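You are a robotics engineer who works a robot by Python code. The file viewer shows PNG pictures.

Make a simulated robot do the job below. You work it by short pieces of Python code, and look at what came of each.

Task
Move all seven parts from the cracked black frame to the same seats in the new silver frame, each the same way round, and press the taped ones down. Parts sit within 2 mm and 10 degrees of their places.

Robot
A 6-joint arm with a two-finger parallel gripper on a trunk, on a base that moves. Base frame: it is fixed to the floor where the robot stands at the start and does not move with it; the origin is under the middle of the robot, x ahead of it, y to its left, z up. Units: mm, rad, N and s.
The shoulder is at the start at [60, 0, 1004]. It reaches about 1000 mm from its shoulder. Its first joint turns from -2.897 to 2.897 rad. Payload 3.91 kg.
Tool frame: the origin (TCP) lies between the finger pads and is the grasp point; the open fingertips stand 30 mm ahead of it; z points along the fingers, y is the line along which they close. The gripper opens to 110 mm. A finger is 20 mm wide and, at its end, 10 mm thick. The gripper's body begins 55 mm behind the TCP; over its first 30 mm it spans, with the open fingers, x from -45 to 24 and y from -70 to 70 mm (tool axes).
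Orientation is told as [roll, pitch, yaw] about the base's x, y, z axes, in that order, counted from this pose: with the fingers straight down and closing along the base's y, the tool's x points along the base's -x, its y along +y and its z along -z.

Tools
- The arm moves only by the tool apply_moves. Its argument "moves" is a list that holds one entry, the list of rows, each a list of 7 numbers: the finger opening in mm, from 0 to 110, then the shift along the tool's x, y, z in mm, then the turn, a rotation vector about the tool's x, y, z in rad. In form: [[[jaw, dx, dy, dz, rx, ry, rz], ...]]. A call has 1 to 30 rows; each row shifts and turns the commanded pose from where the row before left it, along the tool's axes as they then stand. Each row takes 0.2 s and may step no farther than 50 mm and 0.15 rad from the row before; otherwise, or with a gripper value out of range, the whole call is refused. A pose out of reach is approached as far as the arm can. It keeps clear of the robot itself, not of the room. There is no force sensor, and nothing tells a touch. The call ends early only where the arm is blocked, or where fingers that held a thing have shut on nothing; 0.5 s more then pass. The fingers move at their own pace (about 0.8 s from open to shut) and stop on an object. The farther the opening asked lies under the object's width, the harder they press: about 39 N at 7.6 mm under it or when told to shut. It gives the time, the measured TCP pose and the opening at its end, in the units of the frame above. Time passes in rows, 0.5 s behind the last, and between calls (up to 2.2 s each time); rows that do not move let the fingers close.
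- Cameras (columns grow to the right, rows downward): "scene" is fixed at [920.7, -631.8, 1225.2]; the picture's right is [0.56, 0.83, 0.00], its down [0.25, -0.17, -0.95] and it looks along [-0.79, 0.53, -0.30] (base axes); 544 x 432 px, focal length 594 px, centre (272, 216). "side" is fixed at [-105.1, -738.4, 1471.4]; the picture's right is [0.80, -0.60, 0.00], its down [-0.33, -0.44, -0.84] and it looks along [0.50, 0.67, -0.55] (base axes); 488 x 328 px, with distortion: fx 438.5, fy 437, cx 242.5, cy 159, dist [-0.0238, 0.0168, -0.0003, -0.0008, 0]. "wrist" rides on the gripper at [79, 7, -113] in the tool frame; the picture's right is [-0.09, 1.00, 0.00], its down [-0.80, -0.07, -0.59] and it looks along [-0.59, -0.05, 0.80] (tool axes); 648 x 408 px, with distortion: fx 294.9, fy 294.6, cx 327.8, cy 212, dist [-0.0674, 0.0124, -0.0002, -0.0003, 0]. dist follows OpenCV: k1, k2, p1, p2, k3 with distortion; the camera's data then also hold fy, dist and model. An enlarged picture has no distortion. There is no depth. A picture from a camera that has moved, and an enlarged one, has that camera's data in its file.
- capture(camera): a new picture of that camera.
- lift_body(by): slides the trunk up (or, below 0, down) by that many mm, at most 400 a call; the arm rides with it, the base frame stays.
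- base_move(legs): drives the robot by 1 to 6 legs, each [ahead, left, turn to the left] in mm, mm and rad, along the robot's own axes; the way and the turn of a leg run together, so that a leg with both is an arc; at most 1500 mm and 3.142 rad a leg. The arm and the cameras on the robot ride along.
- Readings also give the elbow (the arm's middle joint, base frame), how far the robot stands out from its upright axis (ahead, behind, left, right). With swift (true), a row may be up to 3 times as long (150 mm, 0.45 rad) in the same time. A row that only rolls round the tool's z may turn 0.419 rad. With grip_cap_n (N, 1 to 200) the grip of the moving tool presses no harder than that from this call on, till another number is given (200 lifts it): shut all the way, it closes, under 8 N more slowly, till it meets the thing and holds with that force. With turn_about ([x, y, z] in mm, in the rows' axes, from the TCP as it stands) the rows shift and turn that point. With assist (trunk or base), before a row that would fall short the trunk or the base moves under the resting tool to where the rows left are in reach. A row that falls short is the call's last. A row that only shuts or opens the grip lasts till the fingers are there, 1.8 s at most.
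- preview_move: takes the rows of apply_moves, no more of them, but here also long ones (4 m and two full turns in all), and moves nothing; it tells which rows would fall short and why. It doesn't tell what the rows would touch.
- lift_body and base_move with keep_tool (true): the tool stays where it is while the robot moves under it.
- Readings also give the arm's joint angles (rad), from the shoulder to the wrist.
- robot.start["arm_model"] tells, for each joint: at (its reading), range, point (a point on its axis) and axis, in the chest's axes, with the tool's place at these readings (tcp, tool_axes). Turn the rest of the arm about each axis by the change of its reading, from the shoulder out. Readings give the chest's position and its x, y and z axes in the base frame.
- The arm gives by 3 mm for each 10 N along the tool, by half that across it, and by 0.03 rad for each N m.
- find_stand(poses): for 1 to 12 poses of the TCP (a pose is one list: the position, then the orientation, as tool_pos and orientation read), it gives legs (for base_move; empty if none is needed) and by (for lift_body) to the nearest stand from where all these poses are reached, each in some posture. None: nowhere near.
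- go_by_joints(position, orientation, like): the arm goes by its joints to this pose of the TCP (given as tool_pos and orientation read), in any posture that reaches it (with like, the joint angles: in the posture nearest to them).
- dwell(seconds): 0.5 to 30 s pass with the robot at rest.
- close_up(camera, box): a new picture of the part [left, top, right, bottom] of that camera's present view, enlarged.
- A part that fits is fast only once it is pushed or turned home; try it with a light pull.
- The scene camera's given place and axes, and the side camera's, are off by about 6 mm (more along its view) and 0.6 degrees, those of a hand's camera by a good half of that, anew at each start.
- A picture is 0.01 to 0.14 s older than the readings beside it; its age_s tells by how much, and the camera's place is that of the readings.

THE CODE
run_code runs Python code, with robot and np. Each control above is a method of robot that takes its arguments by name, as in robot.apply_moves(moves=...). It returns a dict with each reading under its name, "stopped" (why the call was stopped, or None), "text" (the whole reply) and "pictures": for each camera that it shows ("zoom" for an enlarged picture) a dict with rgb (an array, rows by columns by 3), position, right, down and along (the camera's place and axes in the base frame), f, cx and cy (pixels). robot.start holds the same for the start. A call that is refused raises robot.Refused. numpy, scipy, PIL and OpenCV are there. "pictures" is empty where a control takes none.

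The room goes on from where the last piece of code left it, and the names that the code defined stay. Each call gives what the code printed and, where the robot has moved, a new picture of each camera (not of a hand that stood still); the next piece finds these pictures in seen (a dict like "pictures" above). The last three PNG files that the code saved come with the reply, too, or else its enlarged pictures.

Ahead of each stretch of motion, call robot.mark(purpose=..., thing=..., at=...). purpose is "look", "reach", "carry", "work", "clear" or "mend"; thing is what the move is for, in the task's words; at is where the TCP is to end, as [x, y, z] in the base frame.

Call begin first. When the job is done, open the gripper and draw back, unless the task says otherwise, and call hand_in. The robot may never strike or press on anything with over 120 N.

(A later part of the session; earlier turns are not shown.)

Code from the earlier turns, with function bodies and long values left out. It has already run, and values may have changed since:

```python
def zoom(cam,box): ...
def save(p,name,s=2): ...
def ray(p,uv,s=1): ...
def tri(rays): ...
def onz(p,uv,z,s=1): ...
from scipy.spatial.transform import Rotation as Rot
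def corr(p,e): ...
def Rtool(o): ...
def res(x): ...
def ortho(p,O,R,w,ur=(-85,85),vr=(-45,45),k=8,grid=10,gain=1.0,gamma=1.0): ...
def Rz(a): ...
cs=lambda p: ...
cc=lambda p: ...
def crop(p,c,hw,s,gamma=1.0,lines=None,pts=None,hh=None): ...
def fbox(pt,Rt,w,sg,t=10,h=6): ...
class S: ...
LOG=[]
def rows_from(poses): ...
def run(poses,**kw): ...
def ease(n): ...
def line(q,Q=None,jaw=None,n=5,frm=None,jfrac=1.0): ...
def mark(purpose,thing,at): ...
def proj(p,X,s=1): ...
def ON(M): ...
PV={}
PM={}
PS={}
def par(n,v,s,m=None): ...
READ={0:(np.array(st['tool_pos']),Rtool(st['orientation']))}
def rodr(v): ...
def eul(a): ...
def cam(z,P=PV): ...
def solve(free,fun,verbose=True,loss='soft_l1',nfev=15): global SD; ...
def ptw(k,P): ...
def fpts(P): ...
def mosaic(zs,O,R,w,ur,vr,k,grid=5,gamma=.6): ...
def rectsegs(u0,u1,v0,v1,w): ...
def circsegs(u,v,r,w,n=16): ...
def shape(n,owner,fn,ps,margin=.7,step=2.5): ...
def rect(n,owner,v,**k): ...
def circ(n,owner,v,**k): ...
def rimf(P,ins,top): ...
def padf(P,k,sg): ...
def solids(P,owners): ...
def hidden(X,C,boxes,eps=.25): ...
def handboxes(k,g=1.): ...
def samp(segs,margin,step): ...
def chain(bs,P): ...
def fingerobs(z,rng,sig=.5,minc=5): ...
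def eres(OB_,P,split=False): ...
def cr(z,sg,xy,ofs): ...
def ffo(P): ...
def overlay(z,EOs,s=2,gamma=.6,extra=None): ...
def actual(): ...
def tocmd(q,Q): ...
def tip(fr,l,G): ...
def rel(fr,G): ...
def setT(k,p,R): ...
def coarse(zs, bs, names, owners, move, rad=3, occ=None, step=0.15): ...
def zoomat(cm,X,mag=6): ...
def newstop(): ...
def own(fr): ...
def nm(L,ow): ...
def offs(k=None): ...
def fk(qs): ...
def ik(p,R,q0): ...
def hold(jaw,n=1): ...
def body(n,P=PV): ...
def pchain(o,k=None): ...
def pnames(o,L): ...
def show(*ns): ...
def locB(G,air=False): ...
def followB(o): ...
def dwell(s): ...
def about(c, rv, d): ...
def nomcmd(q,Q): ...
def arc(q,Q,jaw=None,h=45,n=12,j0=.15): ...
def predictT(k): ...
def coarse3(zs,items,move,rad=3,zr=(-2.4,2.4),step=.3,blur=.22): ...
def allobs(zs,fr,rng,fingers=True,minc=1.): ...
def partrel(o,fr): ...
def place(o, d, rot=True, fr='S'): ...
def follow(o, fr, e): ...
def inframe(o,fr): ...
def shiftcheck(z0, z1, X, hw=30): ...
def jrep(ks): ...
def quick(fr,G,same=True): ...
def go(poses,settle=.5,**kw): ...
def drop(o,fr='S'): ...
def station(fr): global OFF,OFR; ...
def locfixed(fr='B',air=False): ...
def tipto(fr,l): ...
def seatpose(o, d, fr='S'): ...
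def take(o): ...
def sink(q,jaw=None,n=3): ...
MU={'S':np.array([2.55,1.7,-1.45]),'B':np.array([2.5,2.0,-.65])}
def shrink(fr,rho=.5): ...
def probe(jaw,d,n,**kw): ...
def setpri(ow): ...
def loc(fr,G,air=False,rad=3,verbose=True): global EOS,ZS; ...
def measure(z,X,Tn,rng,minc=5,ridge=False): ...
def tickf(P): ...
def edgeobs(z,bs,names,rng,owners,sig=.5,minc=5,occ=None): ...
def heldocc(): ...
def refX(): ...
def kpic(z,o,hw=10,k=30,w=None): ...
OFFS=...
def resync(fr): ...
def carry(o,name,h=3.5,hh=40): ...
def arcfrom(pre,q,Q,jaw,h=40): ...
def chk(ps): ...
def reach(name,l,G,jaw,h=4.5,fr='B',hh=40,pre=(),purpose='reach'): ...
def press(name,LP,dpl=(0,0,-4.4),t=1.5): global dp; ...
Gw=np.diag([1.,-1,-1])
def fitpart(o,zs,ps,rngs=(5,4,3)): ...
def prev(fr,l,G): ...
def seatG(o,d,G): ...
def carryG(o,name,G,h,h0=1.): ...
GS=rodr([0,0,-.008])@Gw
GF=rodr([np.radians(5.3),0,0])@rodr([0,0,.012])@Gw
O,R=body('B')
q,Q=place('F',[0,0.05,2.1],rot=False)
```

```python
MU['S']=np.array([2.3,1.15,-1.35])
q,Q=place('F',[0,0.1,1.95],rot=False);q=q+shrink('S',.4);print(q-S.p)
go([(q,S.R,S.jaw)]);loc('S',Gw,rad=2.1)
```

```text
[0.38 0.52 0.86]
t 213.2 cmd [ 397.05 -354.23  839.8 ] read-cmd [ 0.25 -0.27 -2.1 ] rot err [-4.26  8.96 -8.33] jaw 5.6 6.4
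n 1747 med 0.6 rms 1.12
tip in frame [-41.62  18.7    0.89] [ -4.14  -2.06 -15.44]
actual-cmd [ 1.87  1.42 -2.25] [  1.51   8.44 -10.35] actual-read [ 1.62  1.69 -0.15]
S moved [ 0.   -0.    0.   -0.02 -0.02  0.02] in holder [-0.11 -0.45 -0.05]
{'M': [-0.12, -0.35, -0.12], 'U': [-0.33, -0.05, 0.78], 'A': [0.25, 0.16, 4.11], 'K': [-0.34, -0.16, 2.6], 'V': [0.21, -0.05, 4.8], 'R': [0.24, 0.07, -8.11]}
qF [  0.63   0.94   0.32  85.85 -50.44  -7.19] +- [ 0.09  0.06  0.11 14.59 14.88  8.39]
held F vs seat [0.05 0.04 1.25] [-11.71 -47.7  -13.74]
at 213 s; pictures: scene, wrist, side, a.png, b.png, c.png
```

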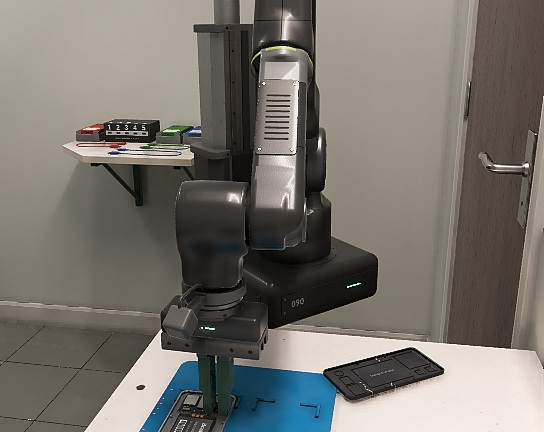

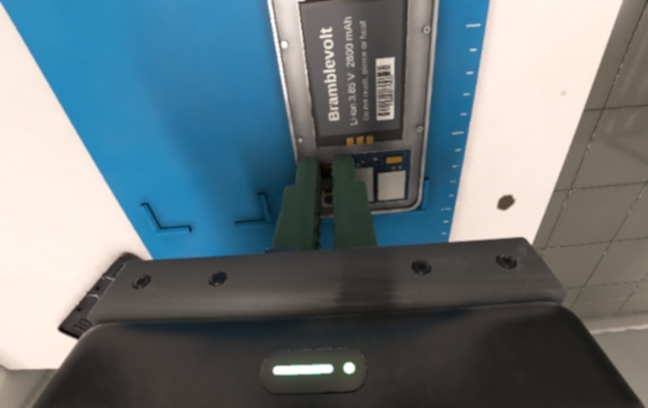

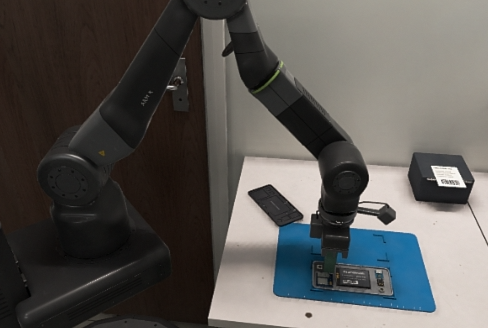

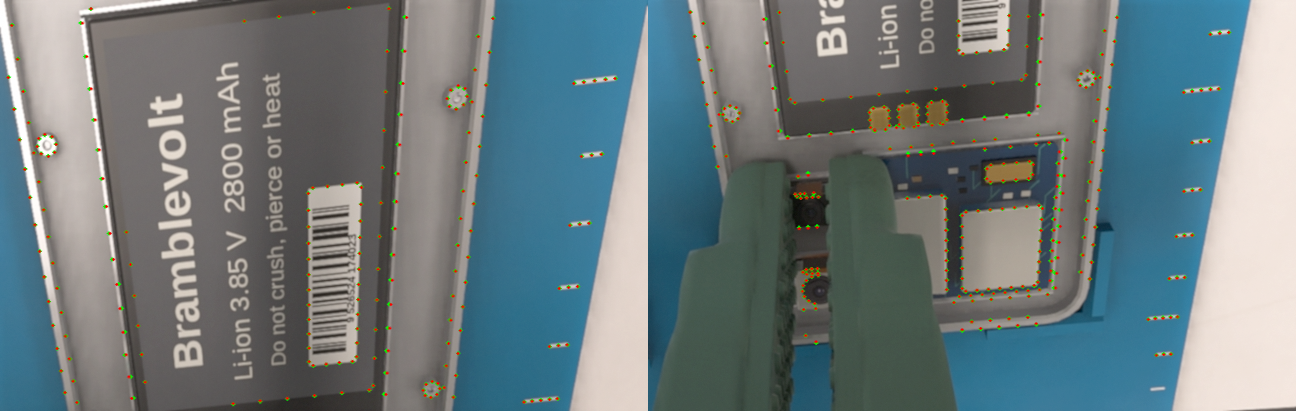

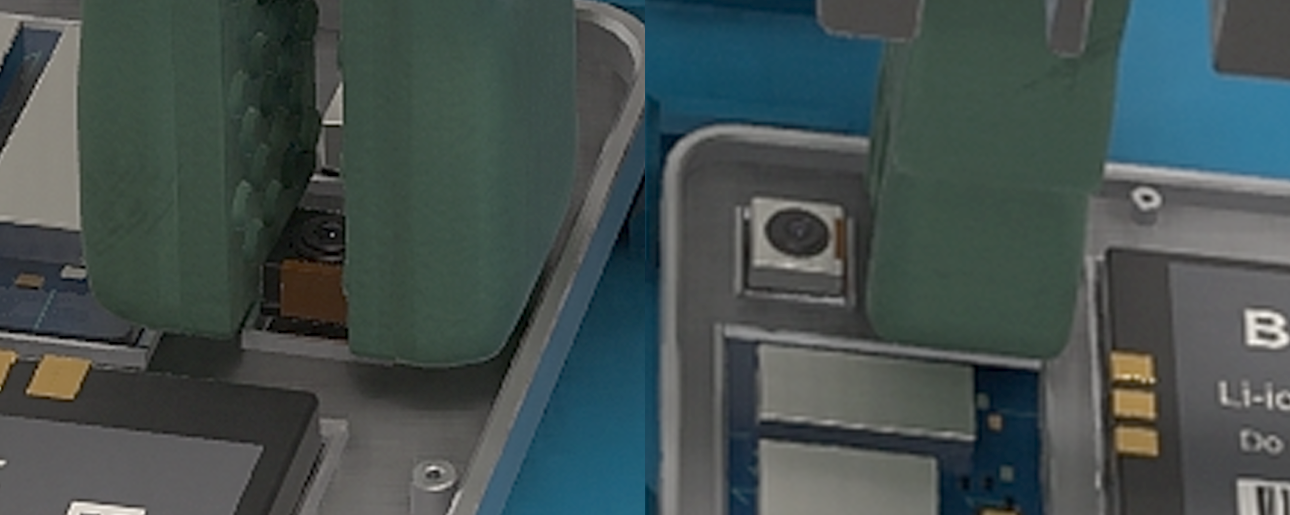

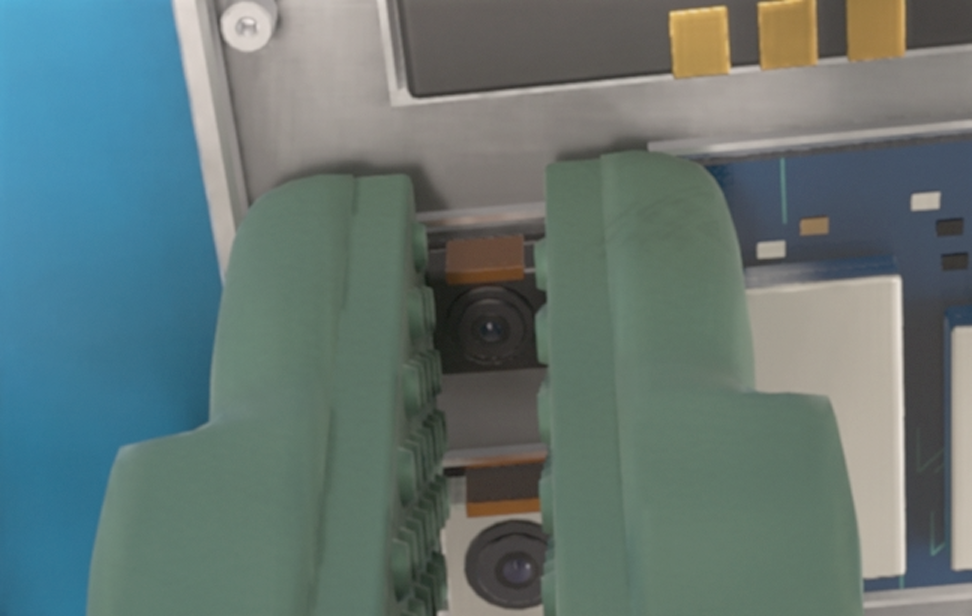

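```python
go([(S.p+[0.03,-.02,.72],S.R,S.jaw)]);PV['qF']=np.array([.45,.95,.28,.08,-.025,-.01]);PM['qF']=PV['qF'].copy();PS['qF']=np.array([.05,.05,.05,.01,.01,.01]);loc('S',Gw,rad=2.1)
```

```text
t 214.0 cmd [ 397.08 -354.25  840.52] read-cmd [ 0.22 -0.25 -2.92] rot err [-4.26  8.96 -8.33] jaw 5.6 6.4
n 1753 med 0.63 rms 1.13
tip in frame [-41.61  18.7    0.9 ] [ -3.7   -1.69 -15.62]
actual-cmd [ 1.85  1.42 -2.95] [  2.05   8.37 -10.53] actual-read [ 1.63  1.66 -0.03]
S moved [-0.   -0.    0.   -0.01 -0.04 -0.01] in holder [-0.11 -0.45 -0.05]
{'M': [-0.14, -0.35, -0.62], 'U': [-0.34, -0.05, 1.02], 'A': [0.26, 0.16, 4.2], 'K': [-0.34, -0.16, 2.4], 'V': [0.2, -0.05, 4.67], 'R': [0.22, 0.06, -9.28]}
qF [  0.48   0.94   0.27  79.11 -32.5  -15.13] +- [0.04 0.04 0.04 8.29 7.09 7.89]
held F vs seat [-0.09  0.04  1.22] [-17.99 -30.11 -23.57]
at 214 s; pictures: scene, wrist, side, a.png, b.png, c.png
```

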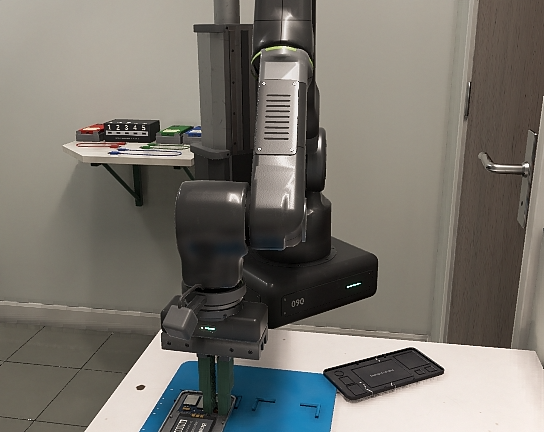

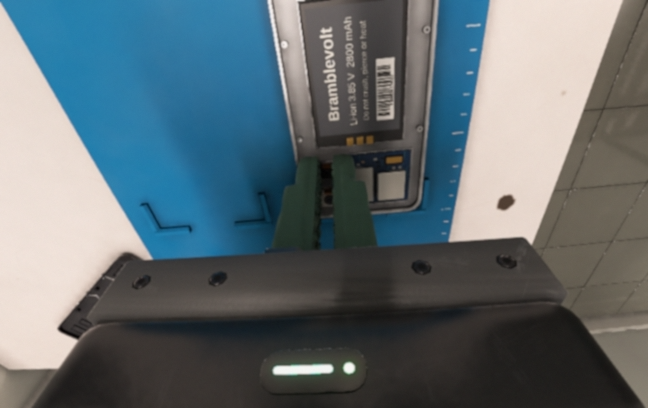

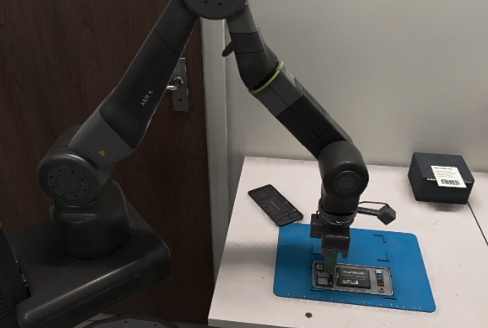

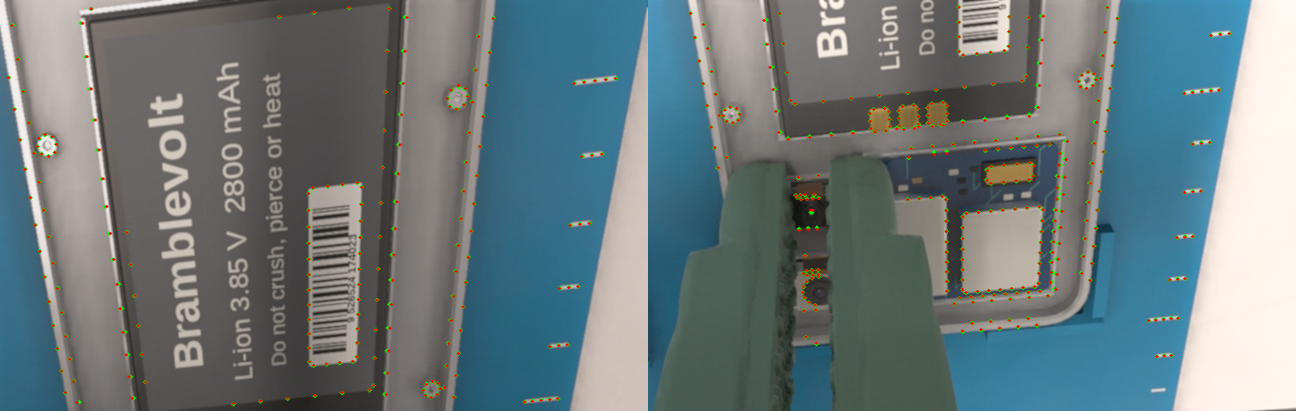

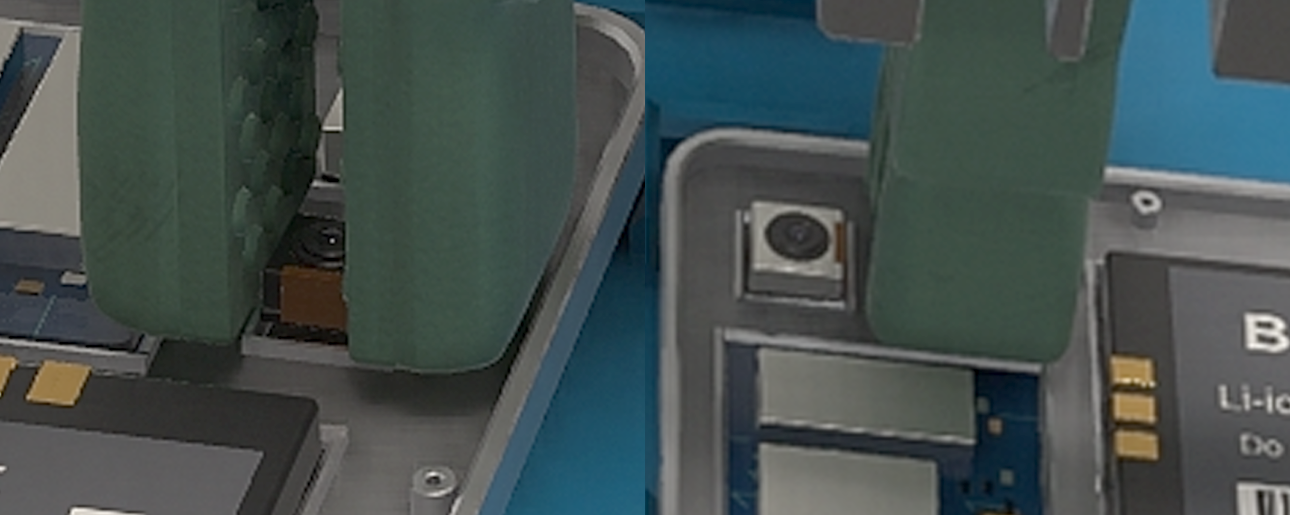

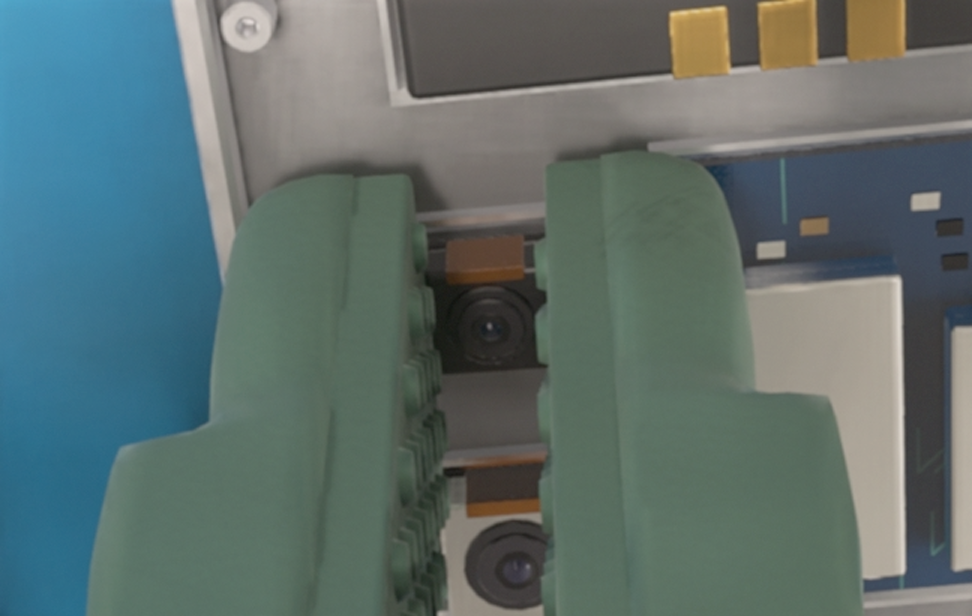

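```python
go([(S.p+[0,0,.3],S.R,S.jaw)]);loc('S',Gw,rad=2.1)
for l in LOG[-5:]:print(l[3]['joint angles'],l[3]['chest position'])
```

```text
t 215.1 cmd [ 397.08 -354.25  840.82] read-cmd [ 1.52 -0.75 -1.32] rot err [-4.26  8.96 -8.33] jaw 5.6 6.4
n 1755 med 0.6 rms 1.09
tip in frame [-40.48  18.54   1.74] [ -3.02  -2.14 -15.41]
actual-cmd [ 2.5   0.5  -2.42] [  2.24   7.6  -10.13] actual-read [ 0.99  1.24 -1.1 ]
S moved [0.01 0.   0.   0.   0.04 0.19] in holder [-0.1  -0.45 -0.05]
{'M': [-0.13, -0.35, -0.89], 'U': [-0.34, -0.06, 1.0], 'A': [0.25, 0.15, 4.1], 'K': [-0.34, -0.17, 2.34], 'V': [0.2, -0.07, 4.52], 'R': [0.22, 0.05, -8.14]}
qF [  0.51   0.94   0.26  81.15 -31.48 -10.23] +- [0.04 0.04 0.04 8.22 6.96 7.85]
held F vs seat [ 1.06 -0.12  2.04] [-15.16 -29.13 -18.54]
[0.67, 0.784, 0.0, 1.597, -0.014, 0.756, -3.002] [1.4, -0.2, 1003.9]
[0.674, 0.796, 0.0, 1.593, -0.014, 0.747, -3.005] [1.4, -0.2, 1003.9]
[0.672, 0.796, 0.0, 1.593, -0.014, 0.747, -3.004] [1.4, -0.2, 1003.9]
[0.672, 0.796, 0.0, 1.593, -0.014, 0.747, -3.004] [1.4, -0.2, 1003.9]
[0.672, 0.796, 0.0, 1.59, -0.014, 0.75, -3.005] [1.4, -0.2, 1003.9]
at 215 s; pictures: scene, wrist, side, a.png, b.png, c.png
```

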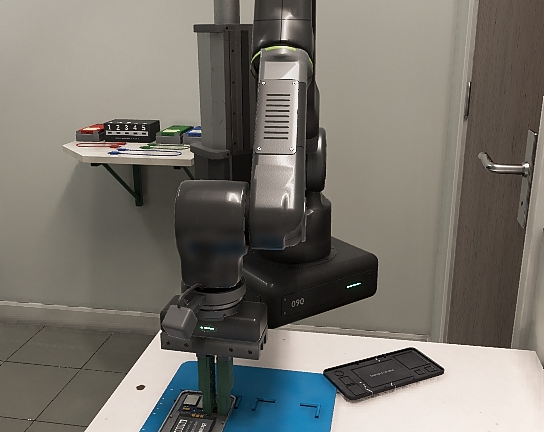

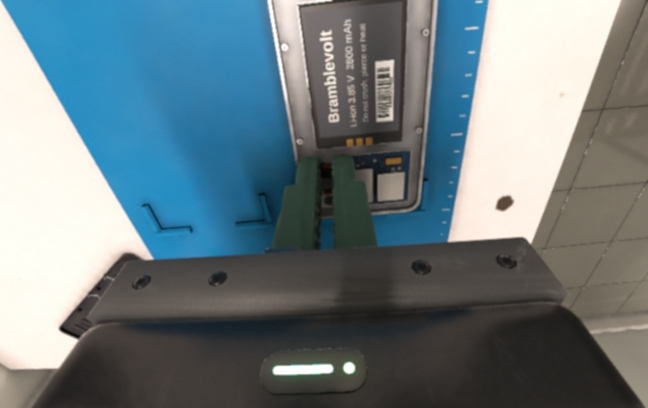

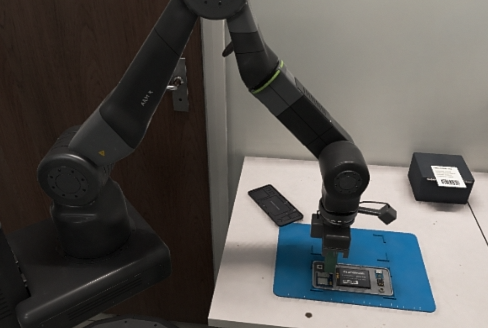

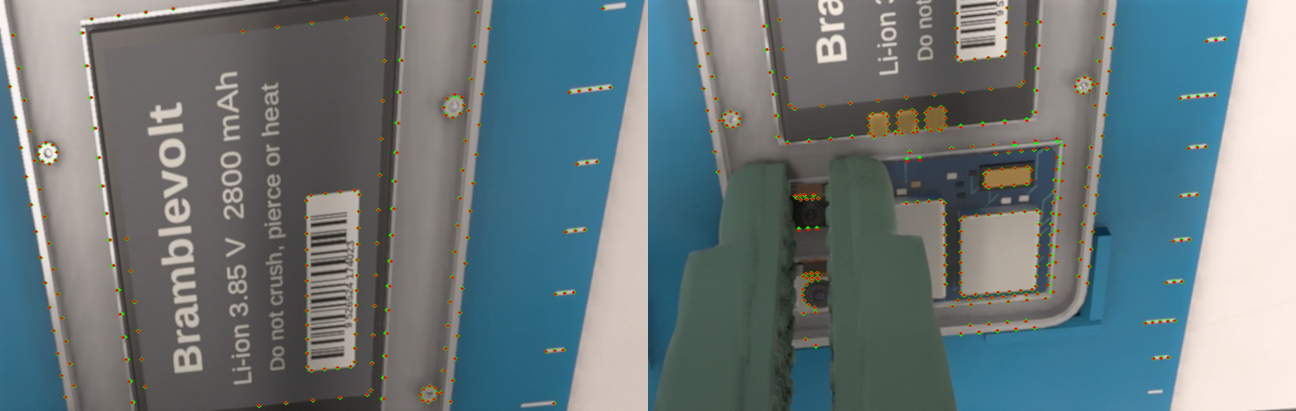

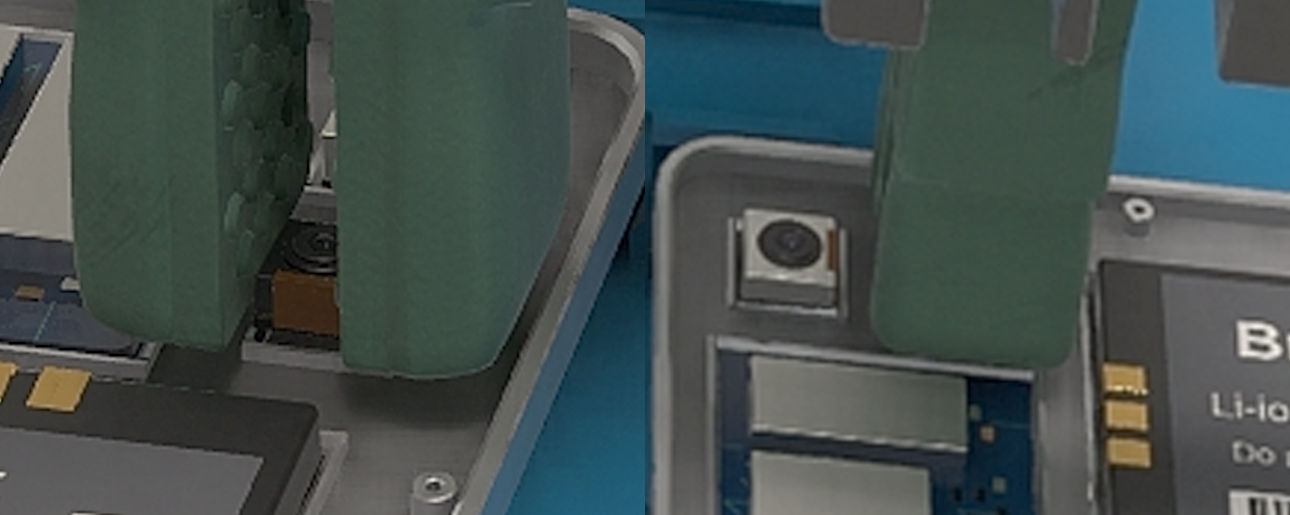

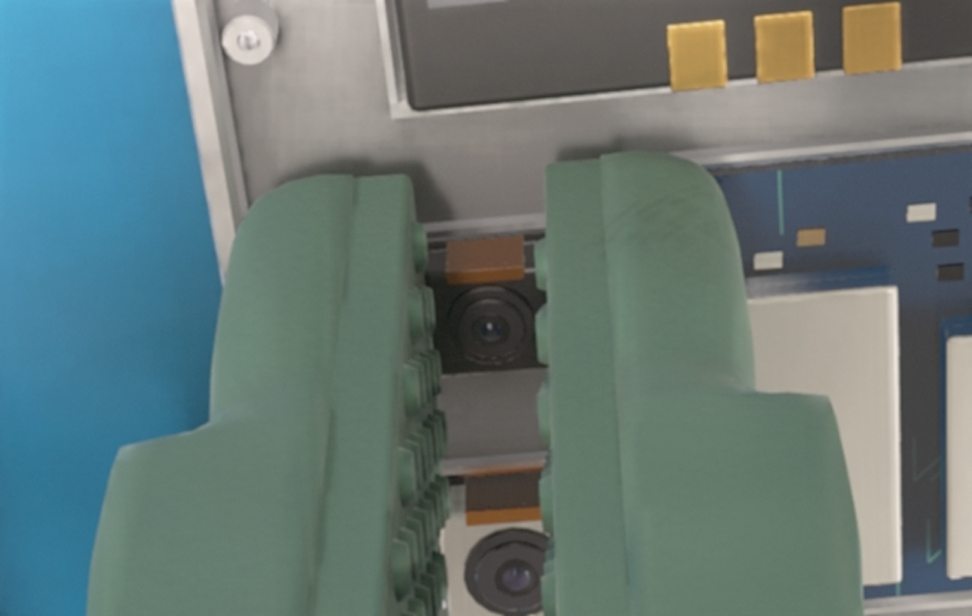

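```python
AM=robot.start['arm_model']
def fkJ(q):
    Rr=np.eye(3);t=np.zeros(3);ax=[];pt=[]
    for i in range(7):
        a=np.array(AM['axis'][i]);p=np.array(AM['point'][i])
        if not a.any():continue
        ax.append(Rr@a);pt.append(Rr@p+t);r=rodr(a*(q[i]-AM['at'][i]));t=t+Rr@(p-r@p);Rr=Rr@r
    e=Rr@np.array(AM['tcp'])+t
    return e,np.array([np.r_[np.cross(a,e-p),a] for a,p in zip(ax,pt)]).T
np.set_printoptions(precision=1,linewidth=200)
for k in range(60,len(LOG)+1):
    a,b=LOG[k-2],LOG[k-1]
    if np.linalg.norm(a[0]-b[0])>8 or 'T%d'%k not in PV:print('--');continue
    q=np.array(b[3]['joint angles']);e,J=fkJ(q);Ji=np.linalg.inv(J)
    dc=Ji@np.r_[b[0]-a[0],Rot.from_matrix(b[1]@a[1].T).as_rotvec()]
    p0,R0=body('T%d'%(k-1));p1,R1=body('T%d'%k);da=Ji@np.r_[p1-p0,Rot.from_matrix(R1@R0.T).as_rotvec()]
    dr=(q-np.array(a[3]['joint angles']))[[0,1,3,4,5,6]]
    print(k,'J' if a[2]!=b[2] else ' ','cmd',1e3*dc[[0,1,2,4]],'act',1e3*da[[0,1,2,4]],'read',1e3*dr[[0,1,2,4]],'dchest',np.array(b[3]['chest position'])-a[3]['chest position'],'off',p1-b[0])
np.set_printoptions(precision=2)
```

```text
60 J cmd [-12.4  -4.    2.    1.7] act [-13.   -1.5  -0.1   3.1] read [-12.  -1.   0.   3.] dchest [0. 0. 0.] off [ 2.8  2.2 -1.7]
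61   cmd [ 0.6  8.4  0.4 -8.8] act [ 3.4  6.5 -2.2 -4.2] read [ 3.  7. -2. -3.] dchest [0. 0. 0.] off [ 3.   1.1 -0.8]
62   cmd [-1.   0.4  1.1 -1.5] act [-0.3  1.3  1.  -2.3] read [ 0.  1.  2. -4.] dchest [0. 0. 0.] off [ 2.9  0.9 -1. ]
63 J cmd [0. 0. 0. 0.] act [-0.2  0.   0.5  0.3] read [ 0.  0. -2.  2.] dchest [-0.1  0.   0. ] off [ 2.6  1.1 -1.2]
64   cmd [-12.7  -6.3  24.8 -20.4] act [-12.8  -3.8  27.6 -30.2] read [-15.  -5.  27. -30.] dchest [0.1 0.  0. ] off [ 3.   0.8 -1.9]
--
66   cmd [ 0.2  4.4  0.9 -4.9] act [-0.3  3.9  0.7 -4.4] read [-2.  4.  2. -4.] dchest [-0.1  0.   0. ] off [ 3.4  1.9 -2.2]
67 J cmd [-3.8 -9.4  0.5  7.5] act [ -4.4 -13.4   7.7  -1.7] read [ -3. -12.   7.  -2.] dchest [0.1 0.  0. ] off [ 3.4  3.  -1.9]
68   cmd [  0.   11.7   1.1 -12.2] act [ 1.6  7.5 -3.5 -0.8] read [ 2. 10. -9.  2.] dchest [-2.2  2.  -0.9] off [3.3 2.3 1.9]
--
70   cmd [  0.1   9.3   0.9 -10.3] act [ -0.8   9.6   1.2 -10.6] read [  0.  10.   0. -10.] dchest [0. 0. 0.] off [ 2.6  2.  -1.4]
71 J cmd [0. 0. 0. 0.] act [-1.   0.6 -1.6  3.3] read [ 0.  0. -2.  3.] dchest [0. 0. 0.] off [ 2.9  2.3 -1.4]
72   cmd [-18.5  -6.7  15.8  -9.3] act [-16.6  -6.5  15.8 -13.9] read [-17.  -7.  16. -14.] dchest [0. 0. 0.] off [ 3.3  1.4 -1.5]
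--
74   cmd [-1.3  4.6  2.2 -6.8] act [-3.6  3.3  0.5 -2.8] read [-3.  3.  0. -3.] dchest [-0.1  0.   0.1] off [ 3.9  1.5 -1.1]
75   cmd [ 1.1  0.6  1.2 -1.7] act [ 1.2 -0.5  2.7 -3.1] read [ 2. -1.  3. -4.] dchest [ 0.1  0.  -0.1] off [ 3.8  2.  -0.9]
76 J cmd [-7.  -6.9 -1.4  8.3] act [-4.4 -3.9 -4.4  9.9] read [-6. -4. -5. 12.] dchest [0.1 0.  0. ] off [ 3.2  0.7 -1.9]
77   cmd [ -0.6  11.    1.4 -12.4] act [-0.5  1.9  2.4 -5.9] read [ 0.  5. -2. -3.] dchest [ 0.   1.4 -0.8] off [3.1 1.2 3. ]
--
79   cmd [ -1.5  15.1 -10.    6.9] act [-3.2 15.4 -8.8  3.7] read [-4. 14. -9.  4.] dchest [0.1 0.  0. ] off [ 2.7  1.6 -1.5]
80 J cmd [0. 0. 0. 0.] act [ 0.5 -0.2  0.6 -1.9] read [ 0.  2. -2.  1.] dchest [0. 0. 0.] off [ 2.7  1.3 -1.5]
--
82 J cmd [ 0.7 -8.1 -2.3 10.4] act [ 0.3 -9.4 -0.7  9.9] read [ 0. -9.  2.  8.] dchest [0. 0. 0.] off [ 2.3  1.5 -2.3]
83   cmd [ -0.1  14.1   2.  -16.1] act [ 0.3  5.3  2.2 -6.6] read [ 0.  7.  0. -7.] dchest [-0.6  0.4  0.1] off [1.7 1.8 2.3]
--
85   cmd [  0.5  10.5   0.7 -10.2] act [  1.4  12.   -0.8 -10.5] read [  2.  12.   0. -10.] dchest [0.1 0.  0. ] off [ 2.4  1.2 -1.1]
86   cmd [-0.4  1.4  1.1 -2.2] act [ 0.2  2.2  1.5 -3.5] read [-2.  4.  2. -4.] dchest [0. 0. 0.] off [ 2.2  1.2 -1.5]
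87 J cmd [0. 0. 0. 0.] act [-1.2  0.7 -3.2  4.8] read [ 0.  0. -2.  2.] dchest [-0.1 -0.1  0. ] off [ 2.4  1.7 -1.5]
88   cmd [-0.5 -7.3 -1.6  8.2] act [-2.9 -5.7 -3.6  9.1] read [-3. -7. -2.  9.] dchest [0.1 0.1 0. ] off [ 3.1  2.7 -1.9]
--
90   cmd [-1.1  6.9  2.3 -9.1] act [-0.3  6.6  0.2 -7. ] read [-2.  7.  0. -5.] dchest [0. 0. 0.] off [ 2.9  0.2 -1.1]
91   cmd [-0.6  0.5  1.7 -2.2] act [-1.3  0.2  3.3 -2.1] read [ 0.  0.  3. -3.] dchest [0. 0. 0.] off [ 2.5  0.6 -1.1]
92 J cmd [0. 0. 0. 0.] act [ 2.5 -0.4 -1.8  2.1] read [ 2.  0. -2.  1.] dchest [0. 0. 0.] off [ 2.1  0.2 -1. ]
--
--
95   cmd [ 0.4  8.2  1.5 -9.7] act [ 4.4  8.3 -0.2 -9.1] read [ 5.  7.  0. -8.] dchest [0. 0. 0.] off [ 3.2  1.3 -1.9]
96 J cmd [0. 0. 0. 0.] act [ 0.8 -0.6  0.2  0.1] read [0. 0. 0. 0.] dchest [0. 0. 0.] off [ 3.   1.4 -1.9]
97   cmd [-0.2 -6.9 -1.   7.8] act [-1.9 -9.4  0.7  9.7] read [-2. -9.  0. 10.] dchest [0. 0. 0.] off [ 2.3  1.9 -1. ]
--
99   cmd [-0.6  4.9  2.2 -7.1] act [-1.3  3.3  1.1 -5.2] read [-2.  3.  0. -5.] dchest [0. 0. 0.] off [ 3.1  0.6 -1.1]
100   cmd [ 0.3  0.8  0.9 -1.7] act [ 1.1  1.   2.1 -2.4] read [ 0.  2.  4. -4.] dchest [0. 0. 0.] off [ 2.4  0.6 -1.4]
101   cmd [-0.5 -0.8 -0.6  1.4] act [ 0.1 -0.   0.1 -0.2] read [0. 0. 0. 0.] dchest [0. 0. 0.] off [ 2.1  0.5 -1.9]
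102   cmd [-0.1 -0.4 -0.2  0.7] act [-0.9 -0.4 -0.3  0.6] read [ 0. -2.  0.  2.] dchest [0. 0. 0.] off [ 2.4  0.9 -2. ]
103 J cmd [0. 0. 0. 0.] act [ 0.1 -0.3 -1.7  3. ] read [ 0.  0. -2.  4.] dchest [0. 0. 0.] off [ 2.6  0.6 -1.5]
--
105   cmd [-1.6  7.5  2.1 -9.5] act [-2.3  5.3  1.9 -7.7] read [-2.  5.  0. -7.] dchest [0.1 0.  0. ] off [ 3.4  0.4 -1.8]
106   cmd [-0.4  1.   1.3 -2.2] act [-1.9  1.4  2.3 -3. ] read [-3.  2.  3. -5.] dchest [-0.1  0.   0.1] off [ 3.1  1.  -2.2]
107 J cmd [0. 0. 0. 0.] act [-1.8 -1.   3.6 -5.6] read [-2.  0.  4. -4.] dchest [ 0.   0.  -0.1] off [ 2.8  1.6 -2.2]
108   cmd [-0.2 -7.8 -1.1  8.9] act [ 4.4 -9.3 -3.2 10.6] read [  5. -11.  -4.  13.] dchest [0. 0. 0.] off [ 2.8  0.7 -1.7]
109 J cmd [-1.7  7.7  1.8 -9.4] act [-3.3  8.6  2.4 -7.8] read [ -3.   9.   2. -11.] dchest [-0.1  0.   0. ] off [ 2.2  1.2 -2.1]
110 J cmd [0. 0. 0. 0.] act [-1.8 -0.4  3.8 -7.1] read [-2.  0.  5. -7.] dchest [0. 0. 0.] off [ 2.5  1.1 -2.1]
111   cmd [-0.2 -7.8 -1.1  8.9] act [ 1.  -7.3 -5.3 13.1] read [ 2. -7. -5. 12.] dchest [0.1 0.  0. ] off [ 3.6  0.6 -1.7]
--
113   cmd [ 1.2  8.2 -1.8 -6.4] act [  3.5  12.5  -2.8 -10.7] read [ 4. 12. -4. -9.] dchest [0. 0. 0.] off [ 1.8  1.3 -1.5]
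114   cmd [-1.3 -1.8  0.1  1.7] act [-1.9 -0.4  0.5  0.1] read [-2.  0.  0.  0.] dchest [0. 0. 0.] off [ 1.9  1.4 -2.2]
115   cmd [-0.  -1.4 -0.3  1.7] act [ 0.2  0.1 -0.4  0.6] read [0. 0. 0. 0.] dchest [0. 0. 0.] off [ 1.8  1.4 -3. ]
116   cmd [ 0.  -0.6 -0.1  0.7] act [ 0.9 -0.2 -3.7  3.4] read [ 0.  0. -3.  3.] dchest [0. 0. 0.] off [ 2.5  0.5 -2.4]
at 215 s; pictures: none, as the robot has not moved
```

```python
e,J=fkJ(np.array(S.last['joint angles']));O,R=body('S');tw=J[:,4]*.0042;p,Q=actual()
print(R.T@(tw[:3]+np.cross(tw[3:],30*Q[:,2])))
go([(S.p+tw[:3],rodr(tw[3:])@S.R,S.jaw)]);loc('S',Gw,rad=2.1);print(S.last['joint angles'])
```

```text
[-0.98 -0.12 -0.  ]
t 216.0 cmd [ 396.4  -353.72  840.81] read-cmd [ 1.8  -1.08 -2.41] rot err [  -9.33   14.15 2332.48] jaw 5.6 6.4
n 1209 med 0.56 rms 1.17
tip in frame [-43.88  18.29   1.84] [ -11.88   -6.34 1856.92]
actual-cmd [ 0.36  2.33 -2.32] [ -14.97    9.15 1862.81] actual-read [-1.44  3.4   0.1 ]
S moved [ 0.02 -0.03  0.   -0.07 -0.03  0.59] in holder [-0.07 -0.46 -0.05]
{'M': [-0.16, -0.32, 0.55], 'U': [-0.38, -0.07, 2.77], 'A': [0.29, 0.17, 3.5], 'K': [-0.37, -0.19, 2.81], 'V': [0.14, -0.09, 4.42], 'R': [0.32, 0.09, -6.48]}
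qF [  0.5    0.96   0.25  78.92 -28.42  -9.72] +- [0.04 0.04 0.05 8.   7.18 7.54]
held F vs seat [-2.54 -0.16  2.13] [   0.57  -36.15 1853.98]
[0.674, 0.794, 0.0, 1.592, -0.014, 0.749, -3.005]
at 216 s; pictures: scene, wrist, side, a.png, b.png, c.png
```

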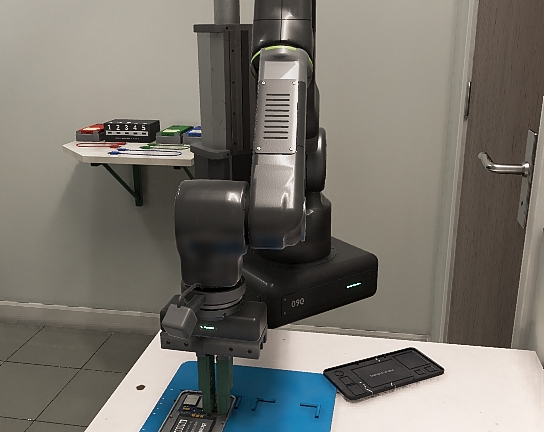

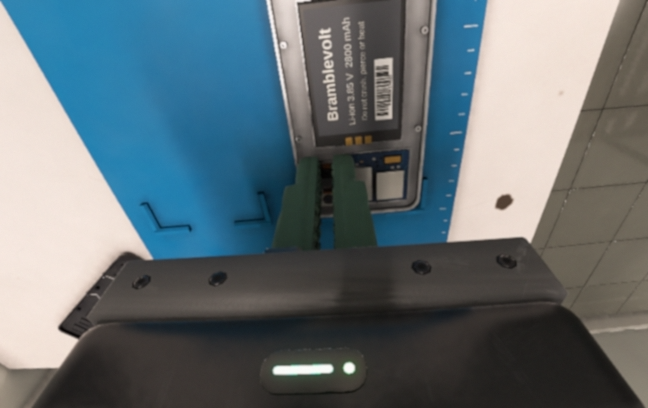

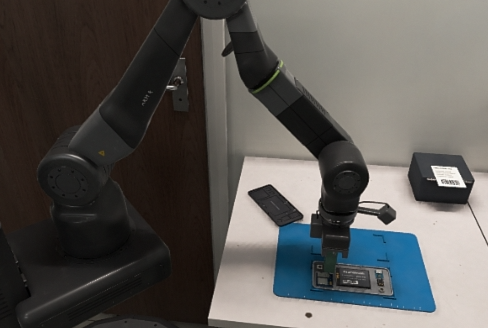

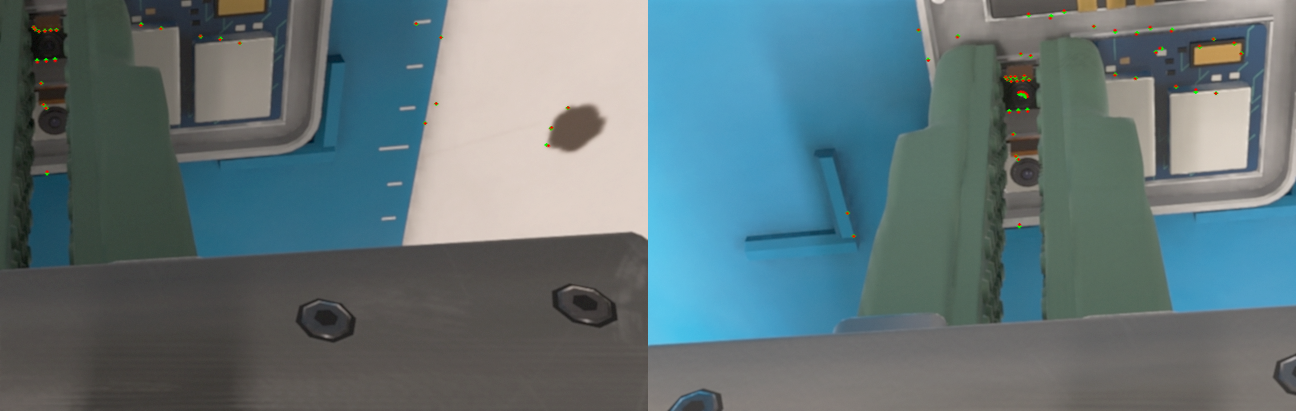

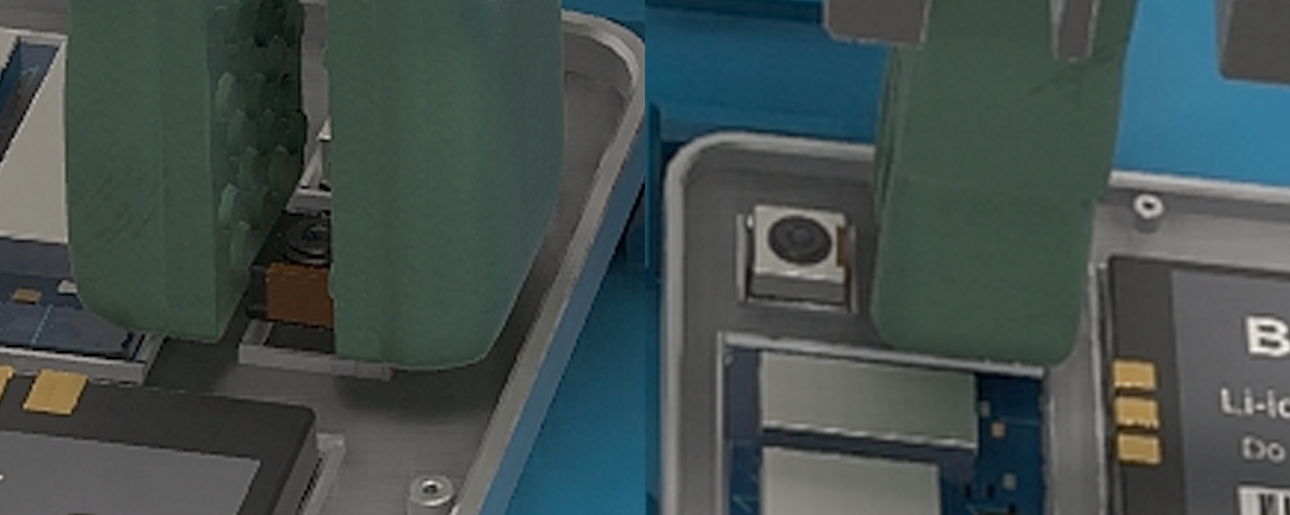

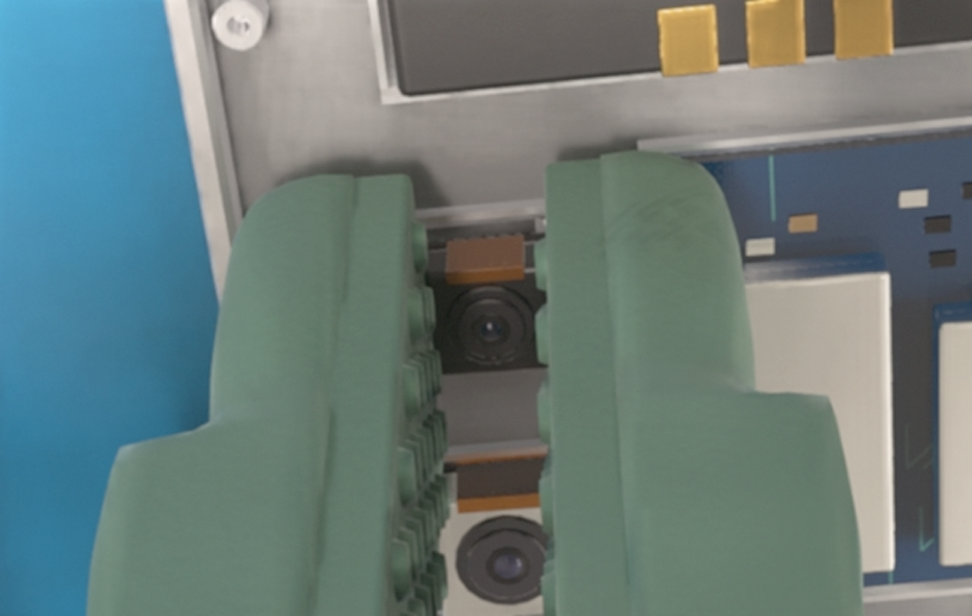

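```python
print(S.last['text'])
k=len(LOG);READ[k]=(READ[k][0],READ[k-1][1]);PV['T%d'%k]=PV['T%d'%(k-1)].copy()
loc('S',Gw,rad=2.4)
```

```text
time: 216.0
tool_pos: [398.2, -354.8, 838.4]
orientation: [0.008, 0.006, 2.343]
grip_width: 6.4
joint angles: [0.674, 0.794, 0.0, 1.592, -0.014, 0.749, -3.005]
elbow: [271.7, -170.5, 1344.7]
trunk travel left (down, up): [-419.0, 121.0]
robot x, y, heading: [-0.2, 2.3, 0.002]
stands out: [498.0, 280.0, 280.0, 440.0]
chest position: [1.4, -0.2, 1003.9]
chest axes: [[1.0, 0.0, -0.0009], [0.0, 1.0, 0.0012], [0.0009, -0.0012, 1.0]]
n 1743 med 0.6 rms 1.13
tip in frame [-41.37  18.08   1.93] [ -2.32  -1.1  -15.45]
actual-cmd [ 2.23  0.25 -2.22] [  0.75   4.53 -10.39] actual-read [0.44 1.33 0.19]
S moved [-0.03  0.04 -0.   -0.01 -0.07 -0.87] in holder [-0.12 -0.45 -0.05]
{'M': [-0.12, -0.36, -3.19], 'U': [-0.33, -0.05, 1.07], 'A': [0.26, 0.14, 4.3], 'K': [-0.33, -0.16, 3.85], 'V': [0.19, -0.06, 4.38], 'R': [0.17, 0.07, -5.71]}
qF [  0.5    0.93   0.26  83.04 -29.66  -8.75] +- [0.04 0.04 0.04 7.92 7.13 7.53]
held F vs seat [ 0.16 -0.59  2.24] [-12.54 -26.17 -17.25]
at 216 s; pictures: a.png, b.png, c.png
```

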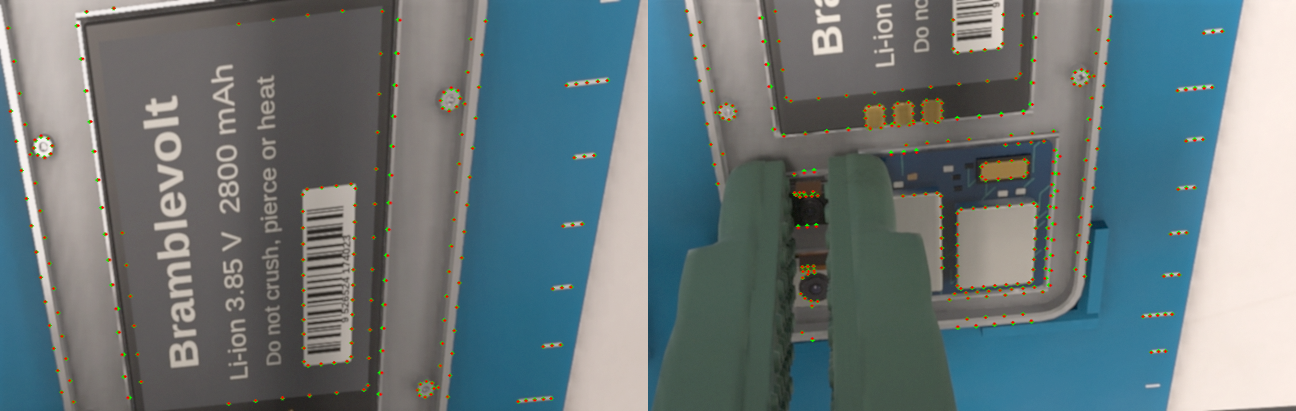

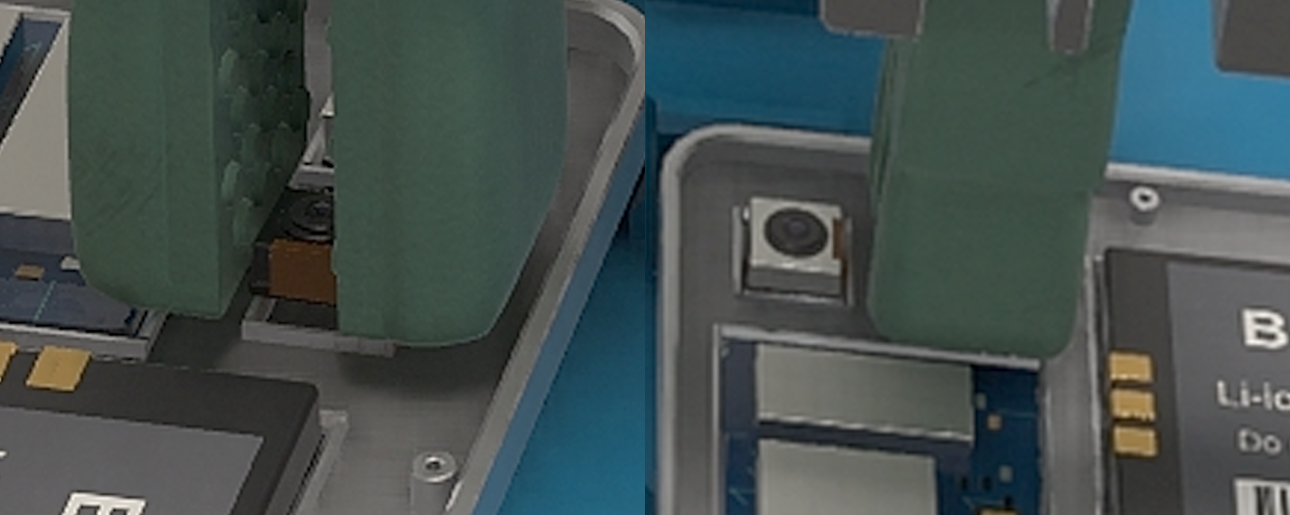

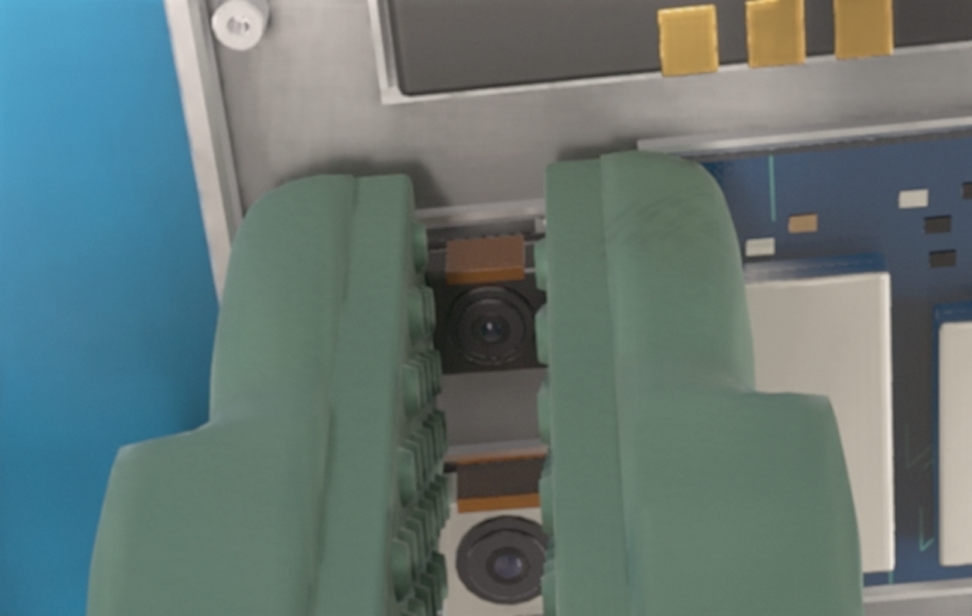

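```python
R0=np.diag([-1.,1,-1])
err=1000*Rot.from_matrix(Rtool(S.last['orientation'])@S.R.T).as_rotvec();print(err);assert abs(err).max()<20
tw=fkJ(np.array(S.last['joint angles']))[1][:,0]*-.0011
go([(S.p+tw[:3],rodr(tw[3:])@S.R,S.jaw)]);loc('S',Gw,rad=2.1);print(S.last['joint angles'])
```

```text
[-6.86  5.65 -8.27]
t 216.9 cmd [ 396.79 -353.35  840.81] read-cmd [-0.19 -0.65 -2.11] rot err [-6.86  5.65 -9.37] jaw 5.6 6.4
n 1772 med 0.6 rms 1.14
tip in frame [-42.41  18.66   2.13] [ -2.49  -1.39 -15.72]
actual-cmd [ 1.5   1.02 -2.02] [  0.4    4.45 -11.48] actual-read [1.7  1.67 0.09]
S moved [-0.   -0.    0.   -0.02 -0.01  0.28] in holder [-0.12 -0.45 -0.05]
{'M': [-0.12, -0.33, -0.65], 'U': [-0.33, -0.06, 1.16], 'A': [0.27, 0.15, 4.04], 'K': [-0.33, -0.17, 2.67], 'V': [0.21, -0.07, 4.23], 'R': [0.19, 0.09, -10.53]}
qF [  0.47   0.97   0.26  74.85 -29.87 -16.78] +- [0.04 0.04 0.04 8.12 6.99 7.7 ]
held F vs seat [-0.91  0.02  2.43] [-21.03 -27.28 -25.62]
[0.672, 0.792, 0.0, 1.595, -0.014, 0.747, -3.004]
at 217 s; pictures: scene, wrist, side, a.png, b.png, c.png
```

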